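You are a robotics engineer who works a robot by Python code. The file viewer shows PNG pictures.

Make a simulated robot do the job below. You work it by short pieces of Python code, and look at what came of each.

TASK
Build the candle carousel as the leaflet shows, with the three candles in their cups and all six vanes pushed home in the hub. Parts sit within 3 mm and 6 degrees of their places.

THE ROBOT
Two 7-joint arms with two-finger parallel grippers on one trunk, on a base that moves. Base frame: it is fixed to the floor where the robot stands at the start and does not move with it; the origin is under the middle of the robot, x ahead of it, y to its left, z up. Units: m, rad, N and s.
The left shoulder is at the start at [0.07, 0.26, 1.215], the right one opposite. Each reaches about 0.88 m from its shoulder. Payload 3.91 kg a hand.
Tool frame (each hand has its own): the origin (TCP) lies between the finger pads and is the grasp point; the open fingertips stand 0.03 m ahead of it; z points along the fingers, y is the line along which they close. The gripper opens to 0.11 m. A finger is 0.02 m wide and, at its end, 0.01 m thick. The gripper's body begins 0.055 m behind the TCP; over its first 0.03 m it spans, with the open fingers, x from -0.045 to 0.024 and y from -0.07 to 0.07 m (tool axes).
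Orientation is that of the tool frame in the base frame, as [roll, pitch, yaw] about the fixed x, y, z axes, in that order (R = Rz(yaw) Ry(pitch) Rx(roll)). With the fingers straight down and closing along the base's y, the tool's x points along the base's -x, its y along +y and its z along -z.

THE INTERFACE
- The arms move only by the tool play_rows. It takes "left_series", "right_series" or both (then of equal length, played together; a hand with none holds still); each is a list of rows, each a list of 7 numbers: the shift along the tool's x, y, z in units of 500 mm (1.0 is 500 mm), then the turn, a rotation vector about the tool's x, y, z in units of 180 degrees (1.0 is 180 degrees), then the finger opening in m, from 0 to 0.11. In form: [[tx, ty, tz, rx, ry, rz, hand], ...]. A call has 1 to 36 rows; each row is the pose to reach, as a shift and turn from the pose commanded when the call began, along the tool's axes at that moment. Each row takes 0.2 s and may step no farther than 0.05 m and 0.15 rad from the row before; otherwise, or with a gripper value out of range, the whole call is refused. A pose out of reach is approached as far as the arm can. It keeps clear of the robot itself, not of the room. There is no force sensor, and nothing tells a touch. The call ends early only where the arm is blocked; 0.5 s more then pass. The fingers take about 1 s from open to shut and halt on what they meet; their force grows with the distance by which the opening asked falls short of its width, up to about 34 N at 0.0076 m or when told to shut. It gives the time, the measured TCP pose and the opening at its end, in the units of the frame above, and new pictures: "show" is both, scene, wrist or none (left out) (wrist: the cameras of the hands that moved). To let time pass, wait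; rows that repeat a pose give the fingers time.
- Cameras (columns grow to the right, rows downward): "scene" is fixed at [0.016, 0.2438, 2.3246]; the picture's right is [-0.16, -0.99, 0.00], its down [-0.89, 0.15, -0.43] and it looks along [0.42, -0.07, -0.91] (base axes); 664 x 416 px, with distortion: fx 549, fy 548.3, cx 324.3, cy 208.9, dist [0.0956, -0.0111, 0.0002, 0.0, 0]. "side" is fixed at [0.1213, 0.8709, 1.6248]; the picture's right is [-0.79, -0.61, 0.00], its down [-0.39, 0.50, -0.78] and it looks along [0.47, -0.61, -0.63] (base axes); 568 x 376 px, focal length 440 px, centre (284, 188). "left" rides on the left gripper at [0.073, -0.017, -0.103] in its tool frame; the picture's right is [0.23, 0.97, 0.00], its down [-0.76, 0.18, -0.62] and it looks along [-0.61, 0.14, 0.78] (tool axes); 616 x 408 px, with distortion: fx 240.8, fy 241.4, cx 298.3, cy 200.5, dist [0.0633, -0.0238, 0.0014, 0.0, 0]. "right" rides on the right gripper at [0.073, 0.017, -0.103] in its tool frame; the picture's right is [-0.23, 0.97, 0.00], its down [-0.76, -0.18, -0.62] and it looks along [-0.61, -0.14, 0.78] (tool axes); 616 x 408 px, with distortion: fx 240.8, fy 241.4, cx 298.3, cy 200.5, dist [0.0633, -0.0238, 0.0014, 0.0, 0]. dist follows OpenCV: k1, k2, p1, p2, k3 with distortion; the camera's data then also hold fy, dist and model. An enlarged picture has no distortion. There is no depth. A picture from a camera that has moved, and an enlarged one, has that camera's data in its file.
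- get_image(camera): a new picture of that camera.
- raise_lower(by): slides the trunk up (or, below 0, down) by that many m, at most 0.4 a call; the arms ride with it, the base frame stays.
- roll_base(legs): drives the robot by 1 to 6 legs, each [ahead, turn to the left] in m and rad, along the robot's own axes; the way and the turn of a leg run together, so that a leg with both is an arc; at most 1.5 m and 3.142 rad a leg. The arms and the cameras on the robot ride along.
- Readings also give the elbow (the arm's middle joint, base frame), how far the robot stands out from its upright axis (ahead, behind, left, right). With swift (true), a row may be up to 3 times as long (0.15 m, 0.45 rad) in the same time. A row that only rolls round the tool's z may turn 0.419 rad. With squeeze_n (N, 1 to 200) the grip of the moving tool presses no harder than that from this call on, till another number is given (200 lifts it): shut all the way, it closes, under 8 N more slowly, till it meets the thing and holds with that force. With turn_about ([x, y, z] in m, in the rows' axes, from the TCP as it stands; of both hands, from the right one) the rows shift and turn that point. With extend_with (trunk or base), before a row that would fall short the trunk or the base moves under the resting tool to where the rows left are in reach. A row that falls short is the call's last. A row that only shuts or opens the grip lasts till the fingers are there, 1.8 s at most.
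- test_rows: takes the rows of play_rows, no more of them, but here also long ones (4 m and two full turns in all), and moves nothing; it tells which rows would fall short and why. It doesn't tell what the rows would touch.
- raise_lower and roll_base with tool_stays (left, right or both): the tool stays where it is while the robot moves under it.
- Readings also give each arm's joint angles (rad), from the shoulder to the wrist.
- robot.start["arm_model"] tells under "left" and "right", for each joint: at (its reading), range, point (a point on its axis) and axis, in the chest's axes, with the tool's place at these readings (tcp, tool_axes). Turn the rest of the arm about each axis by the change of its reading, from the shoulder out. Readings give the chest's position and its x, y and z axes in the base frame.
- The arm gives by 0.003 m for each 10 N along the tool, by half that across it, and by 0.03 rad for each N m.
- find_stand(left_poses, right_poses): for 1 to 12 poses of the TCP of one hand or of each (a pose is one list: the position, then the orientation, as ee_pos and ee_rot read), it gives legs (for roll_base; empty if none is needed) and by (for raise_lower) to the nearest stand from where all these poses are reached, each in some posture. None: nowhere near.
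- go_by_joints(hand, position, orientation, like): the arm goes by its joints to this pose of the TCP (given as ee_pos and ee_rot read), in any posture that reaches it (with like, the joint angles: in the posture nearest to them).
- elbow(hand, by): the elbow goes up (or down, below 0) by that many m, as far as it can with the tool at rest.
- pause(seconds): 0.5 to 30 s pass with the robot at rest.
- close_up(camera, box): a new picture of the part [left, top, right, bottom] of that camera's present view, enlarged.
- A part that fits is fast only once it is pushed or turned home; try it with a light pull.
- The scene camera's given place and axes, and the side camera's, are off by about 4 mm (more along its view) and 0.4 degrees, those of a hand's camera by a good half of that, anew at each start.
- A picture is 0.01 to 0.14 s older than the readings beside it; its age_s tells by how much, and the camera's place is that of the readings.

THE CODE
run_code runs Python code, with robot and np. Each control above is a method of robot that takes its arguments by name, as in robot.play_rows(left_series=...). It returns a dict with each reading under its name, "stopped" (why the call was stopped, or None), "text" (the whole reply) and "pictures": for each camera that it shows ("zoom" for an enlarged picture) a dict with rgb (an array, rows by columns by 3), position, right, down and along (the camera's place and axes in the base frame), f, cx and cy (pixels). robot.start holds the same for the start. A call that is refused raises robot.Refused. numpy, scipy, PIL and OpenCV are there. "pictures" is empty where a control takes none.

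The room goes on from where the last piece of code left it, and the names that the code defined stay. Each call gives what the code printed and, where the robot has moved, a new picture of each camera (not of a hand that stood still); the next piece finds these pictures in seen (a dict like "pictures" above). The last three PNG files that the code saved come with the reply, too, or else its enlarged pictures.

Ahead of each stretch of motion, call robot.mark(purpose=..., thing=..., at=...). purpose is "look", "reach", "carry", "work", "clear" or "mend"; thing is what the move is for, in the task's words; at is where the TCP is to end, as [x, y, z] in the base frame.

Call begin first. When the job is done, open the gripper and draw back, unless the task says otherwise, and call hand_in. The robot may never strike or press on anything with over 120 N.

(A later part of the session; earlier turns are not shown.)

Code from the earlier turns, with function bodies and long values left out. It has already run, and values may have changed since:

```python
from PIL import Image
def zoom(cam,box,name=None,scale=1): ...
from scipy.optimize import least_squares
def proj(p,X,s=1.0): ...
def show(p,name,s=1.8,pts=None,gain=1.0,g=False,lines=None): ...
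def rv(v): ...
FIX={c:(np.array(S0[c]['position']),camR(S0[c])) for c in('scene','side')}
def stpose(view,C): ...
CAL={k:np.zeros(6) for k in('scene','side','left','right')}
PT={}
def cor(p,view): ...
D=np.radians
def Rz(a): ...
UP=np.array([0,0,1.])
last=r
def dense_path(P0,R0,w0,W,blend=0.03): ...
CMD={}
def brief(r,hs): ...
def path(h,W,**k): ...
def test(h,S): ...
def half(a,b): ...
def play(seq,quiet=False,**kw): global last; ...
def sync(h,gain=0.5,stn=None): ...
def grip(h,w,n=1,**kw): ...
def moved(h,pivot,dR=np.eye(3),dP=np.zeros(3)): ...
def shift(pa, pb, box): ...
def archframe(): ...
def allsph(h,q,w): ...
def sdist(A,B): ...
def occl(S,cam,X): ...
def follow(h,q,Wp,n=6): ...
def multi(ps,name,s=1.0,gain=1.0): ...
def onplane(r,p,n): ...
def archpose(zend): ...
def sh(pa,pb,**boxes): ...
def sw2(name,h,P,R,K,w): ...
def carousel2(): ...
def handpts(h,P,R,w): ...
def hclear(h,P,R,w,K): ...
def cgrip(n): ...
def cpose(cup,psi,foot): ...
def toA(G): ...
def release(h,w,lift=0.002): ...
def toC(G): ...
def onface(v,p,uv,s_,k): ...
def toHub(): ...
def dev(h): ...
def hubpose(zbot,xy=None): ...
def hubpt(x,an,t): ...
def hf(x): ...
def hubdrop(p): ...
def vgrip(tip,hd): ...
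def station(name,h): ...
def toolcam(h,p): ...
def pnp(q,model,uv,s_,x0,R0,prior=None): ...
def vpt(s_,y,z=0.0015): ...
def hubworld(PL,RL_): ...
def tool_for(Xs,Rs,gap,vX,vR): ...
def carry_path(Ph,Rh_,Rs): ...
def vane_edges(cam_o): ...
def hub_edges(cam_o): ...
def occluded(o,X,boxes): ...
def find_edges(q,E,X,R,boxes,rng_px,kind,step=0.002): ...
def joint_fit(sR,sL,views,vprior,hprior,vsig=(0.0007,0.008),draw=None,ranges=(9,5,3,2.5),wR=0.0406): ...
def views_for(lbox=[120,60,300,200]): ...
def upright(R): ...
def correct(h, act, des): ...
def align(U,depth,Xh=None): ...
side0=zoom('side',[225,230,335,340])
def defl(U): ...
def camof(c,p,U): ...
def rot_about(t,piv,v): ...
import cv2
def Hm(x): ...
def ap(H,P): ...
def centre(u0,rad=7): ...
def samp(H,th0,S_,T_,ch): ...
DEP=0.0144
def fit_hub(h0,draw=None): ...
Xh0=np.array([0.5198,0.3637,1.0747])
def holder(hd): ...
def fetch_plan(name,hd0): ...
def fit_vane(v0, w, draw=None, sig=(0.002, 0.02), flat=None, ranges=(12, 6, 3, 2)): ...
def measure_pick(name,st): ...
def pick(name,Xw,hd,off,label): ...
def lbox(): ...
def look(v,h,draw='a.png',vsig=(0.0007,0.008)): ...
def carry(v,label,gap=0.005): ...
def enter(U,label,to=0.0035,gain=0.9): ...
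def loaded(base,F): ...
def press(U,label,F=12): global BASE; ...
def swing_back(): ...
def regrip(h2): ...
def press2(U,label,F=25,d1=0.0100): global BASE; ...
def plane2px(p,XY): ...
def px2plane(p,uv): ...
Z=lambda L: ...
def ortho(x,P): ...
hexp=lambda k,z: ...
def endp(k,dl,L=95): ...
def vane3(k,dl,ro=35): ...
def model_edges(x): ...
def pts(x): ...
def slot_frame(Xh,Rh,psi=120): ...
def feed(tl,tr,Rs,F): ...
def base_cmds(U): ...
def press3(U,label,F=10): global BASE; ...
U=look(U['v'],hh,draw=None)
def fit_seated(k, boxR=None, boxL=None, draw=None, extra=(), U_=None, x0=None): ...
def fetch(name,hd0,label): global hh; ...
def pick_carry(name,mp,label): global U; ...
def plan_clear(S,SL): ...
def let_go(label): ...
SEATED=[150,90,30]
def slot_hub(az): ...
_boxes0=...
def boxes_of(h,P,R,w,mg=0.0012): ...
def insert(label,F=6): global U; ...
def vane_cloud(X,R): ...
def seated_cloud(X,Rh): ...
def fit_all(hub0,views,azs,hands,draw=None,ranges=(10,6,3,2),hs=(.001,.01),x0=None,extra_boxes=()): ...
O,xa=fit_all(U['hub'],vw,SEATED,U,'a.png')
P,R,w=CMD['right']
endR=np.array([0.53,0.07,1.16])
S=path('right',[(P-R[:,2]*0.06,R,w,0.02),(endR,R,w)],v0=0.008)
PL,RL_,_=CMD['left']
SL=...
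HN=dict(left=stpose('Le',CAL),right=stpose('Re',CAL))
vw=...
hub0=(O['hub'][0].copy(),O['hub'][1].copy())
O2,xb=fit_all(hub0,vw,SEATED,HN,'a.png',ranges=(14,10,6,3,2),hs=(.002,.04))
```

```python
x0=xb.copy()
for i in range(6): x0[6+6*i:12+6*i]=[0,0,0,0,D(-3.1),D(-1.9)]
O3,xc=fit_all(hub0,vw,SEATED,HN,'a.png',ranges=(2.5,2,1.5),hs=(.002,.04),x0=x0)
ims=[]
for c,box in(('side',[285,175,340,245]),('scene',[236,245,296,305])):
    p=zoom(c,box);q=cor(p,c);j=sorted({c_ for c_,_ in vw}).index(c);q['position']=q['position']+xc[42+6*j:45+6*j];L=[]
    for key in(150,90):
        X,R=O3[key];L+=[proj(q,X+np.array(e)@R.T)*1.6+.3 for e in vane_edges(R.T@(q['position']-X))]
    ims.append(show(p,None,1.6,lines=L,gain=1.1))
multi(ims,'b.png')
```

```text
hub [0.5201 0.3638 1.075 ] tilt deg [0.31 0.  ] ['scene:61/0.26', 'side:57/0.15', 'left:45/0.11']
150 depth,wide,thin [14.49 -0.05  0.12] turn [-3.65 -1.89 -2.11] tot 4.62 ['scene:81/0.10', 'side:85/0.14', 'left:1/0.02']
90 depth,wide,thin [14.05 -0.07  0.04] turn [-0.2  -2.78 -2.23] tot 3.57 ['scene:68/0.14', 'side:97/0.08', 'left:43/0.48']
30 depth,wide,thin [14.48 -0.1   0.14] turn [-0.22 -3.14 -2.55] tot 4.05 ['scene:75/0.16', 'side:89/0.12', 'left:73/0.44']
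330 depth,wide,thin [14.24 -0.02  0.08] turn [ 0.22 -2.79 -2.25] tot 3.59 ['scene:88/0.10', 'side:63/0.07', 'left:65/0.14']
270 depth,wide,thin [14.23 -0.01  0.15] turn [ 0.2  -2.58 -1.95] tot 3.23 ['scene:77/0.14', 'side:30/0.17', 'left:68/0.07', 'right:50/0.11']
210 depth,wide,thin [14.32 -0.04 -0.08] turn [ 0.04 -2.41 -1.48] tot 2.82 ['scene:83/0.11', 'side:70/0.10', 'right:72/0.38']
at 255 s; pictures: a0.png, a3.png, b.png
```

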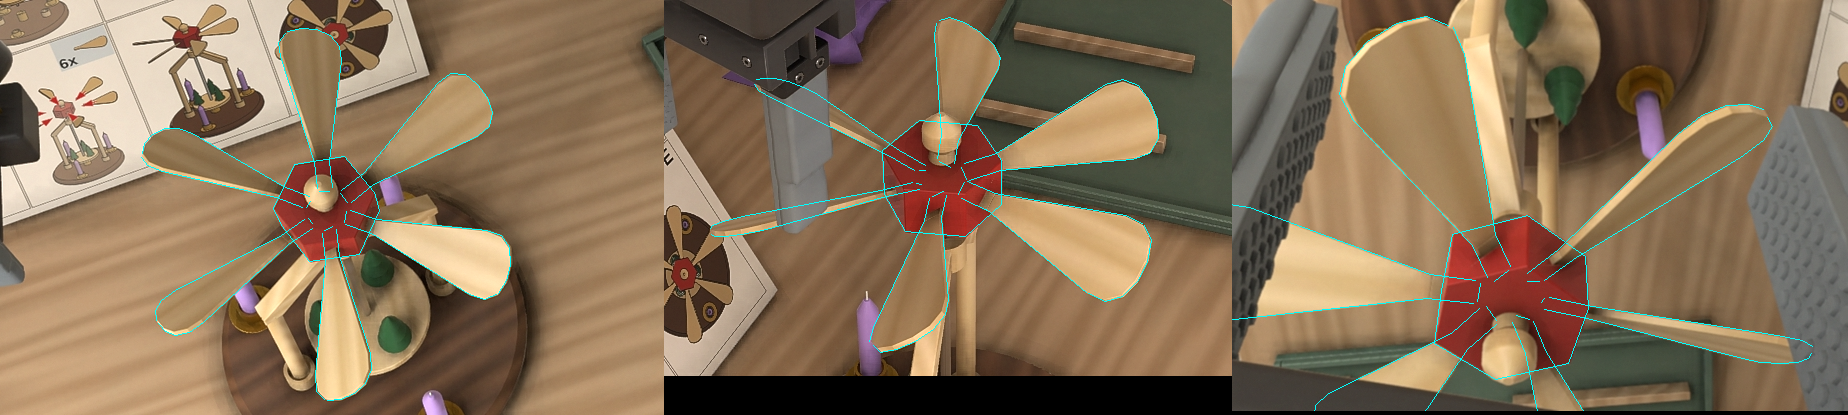

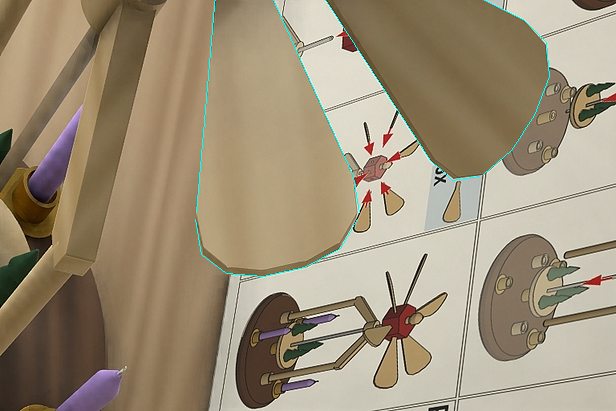

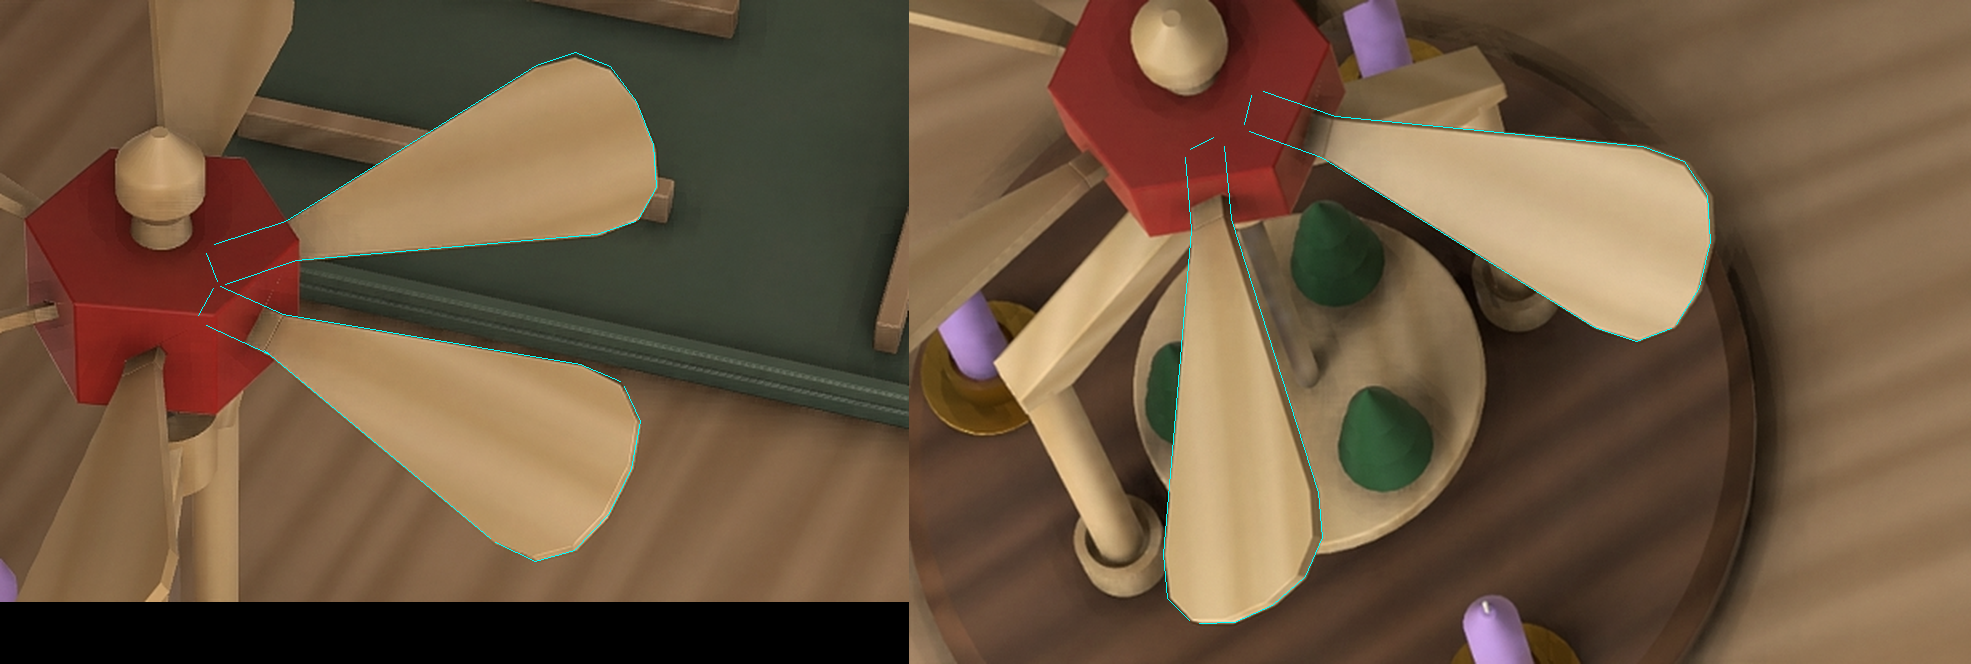

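```python
ims=[]
for c,box in(('side',[228,228,332,325]),('right',[205,10,330,130]),('scene',[208,235,300,325])):
    p=zoom(c,box);q=cor(p,c) if c in FIX else camof(c,p,HN);L=[]
    for k in('cupA','cupB','cupC'): L.append(proj(q,np.array([PT[k],PT[k]+UP*0.085]))*1.7+.35)
    for k in('sockL','sockR'): L.append(proj(q,np.array([PT[k],PT[k]+UP*0.13]))*1.7+.35)
    L.append(proj(q,np.array([[.5198,.3636,.87],[.5198,.3636,1.02]]))*1.7+.35)
    ims.append(show(p,None,1.7,lines=L,gain=1.3))
for im,n in zip(ims,'abc'): im.save(n+'.png')
```

```text
at 255 s; pictures: a.png, b.png, c.png
```

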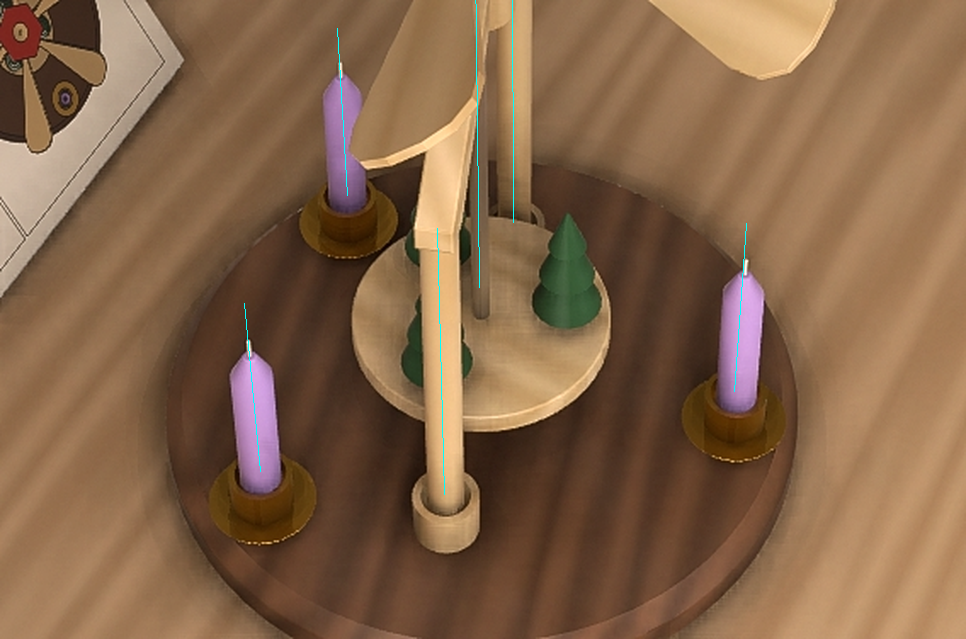

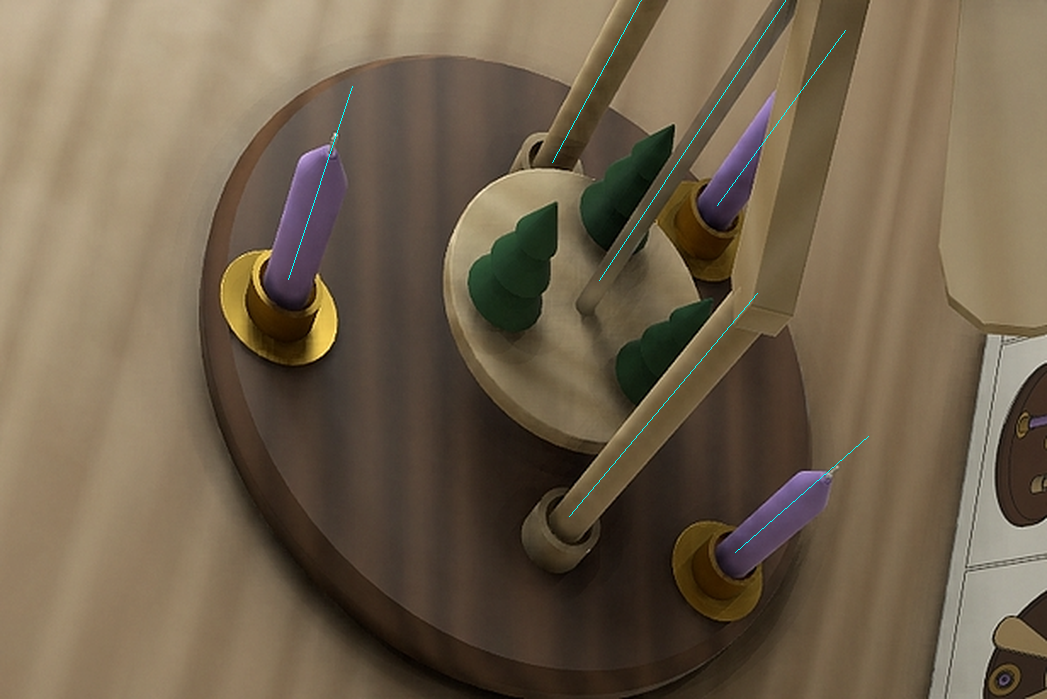

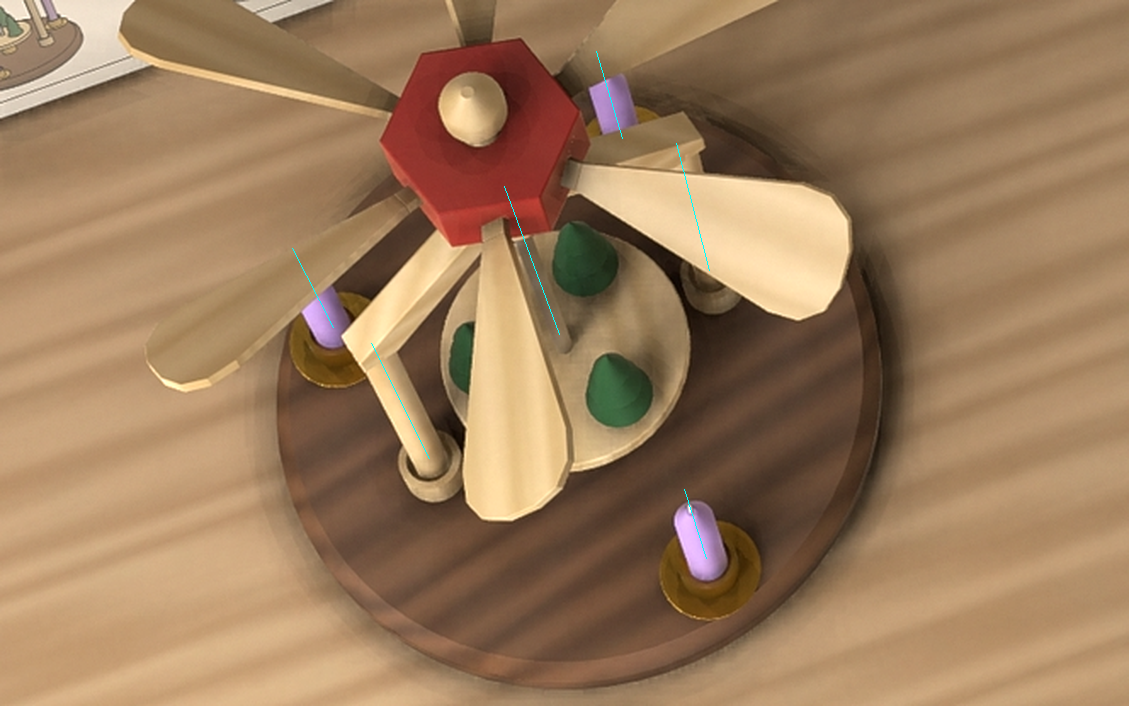

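```python
now=zoom('side',[225,230,335,340])
A=np.clip(side0['rgb']*1.3,0,255);B=np.clip(now['rgb']*1.3,0,255)
def sh_(box):
    l,t,r,b=box;g0=cv2.cvtColor(side0['rgb'],cv2.COLOR_RGB2GRAY);g1=cv2.cvtColor(now['rgb'],cv2.COLOR_RGB2GRAY)
    res=cv2.matchTemplate(g1[t-12:b+12,l-12:r+12],g0[t:b,l:r],cv2.TM_CCOEFF_NORMED);j,i=np.unravel_index(res.argmax(),res.shape);return i-12,j-12,round(float(res.max()),2)
for nm,box in(('arch shoulder',(248,78,275,115)),('socket',(245,235,285,290)),('cupC',(380,160,440,225)),('candle tip',(150,160,190,215))): print(nm,sh_(box))
print('mm per px',1.05/now['f']*1000)
Image.fromarray(np.hstack([A,B]).astype(np.uint8)).save('a.png')
print(last['left_width'],last['right_width'])
```

```text
arch shoulder (np.int64(1), np.int64(-1), 0.99)
socket (np.int64(0), np.int64(0), 1.0)
cupC (np.int64(0), np.int64(0), 1.0)
candle tip (np.int64(0), np.int64(0), 1.0)
mm per px 0.6983704689058863
0.0721 0.0488
at 255 s; pictures: a.png
```

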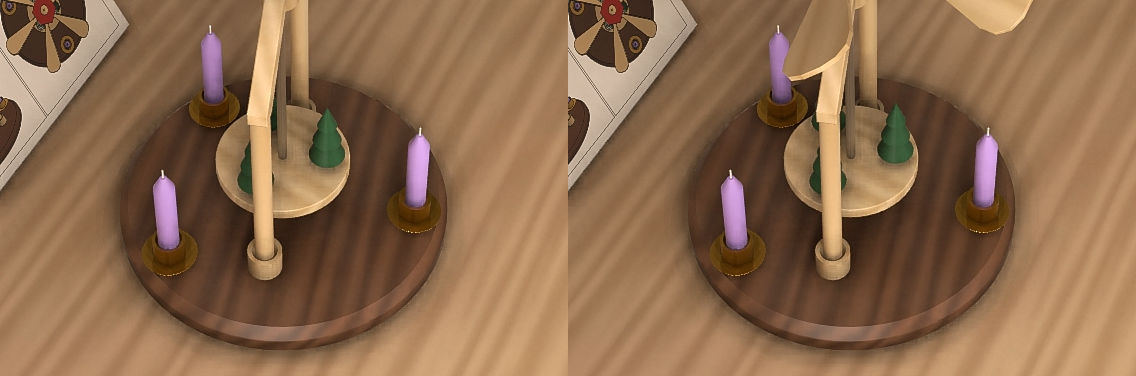

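Request:
hand_in()

```text
Handed in.
```

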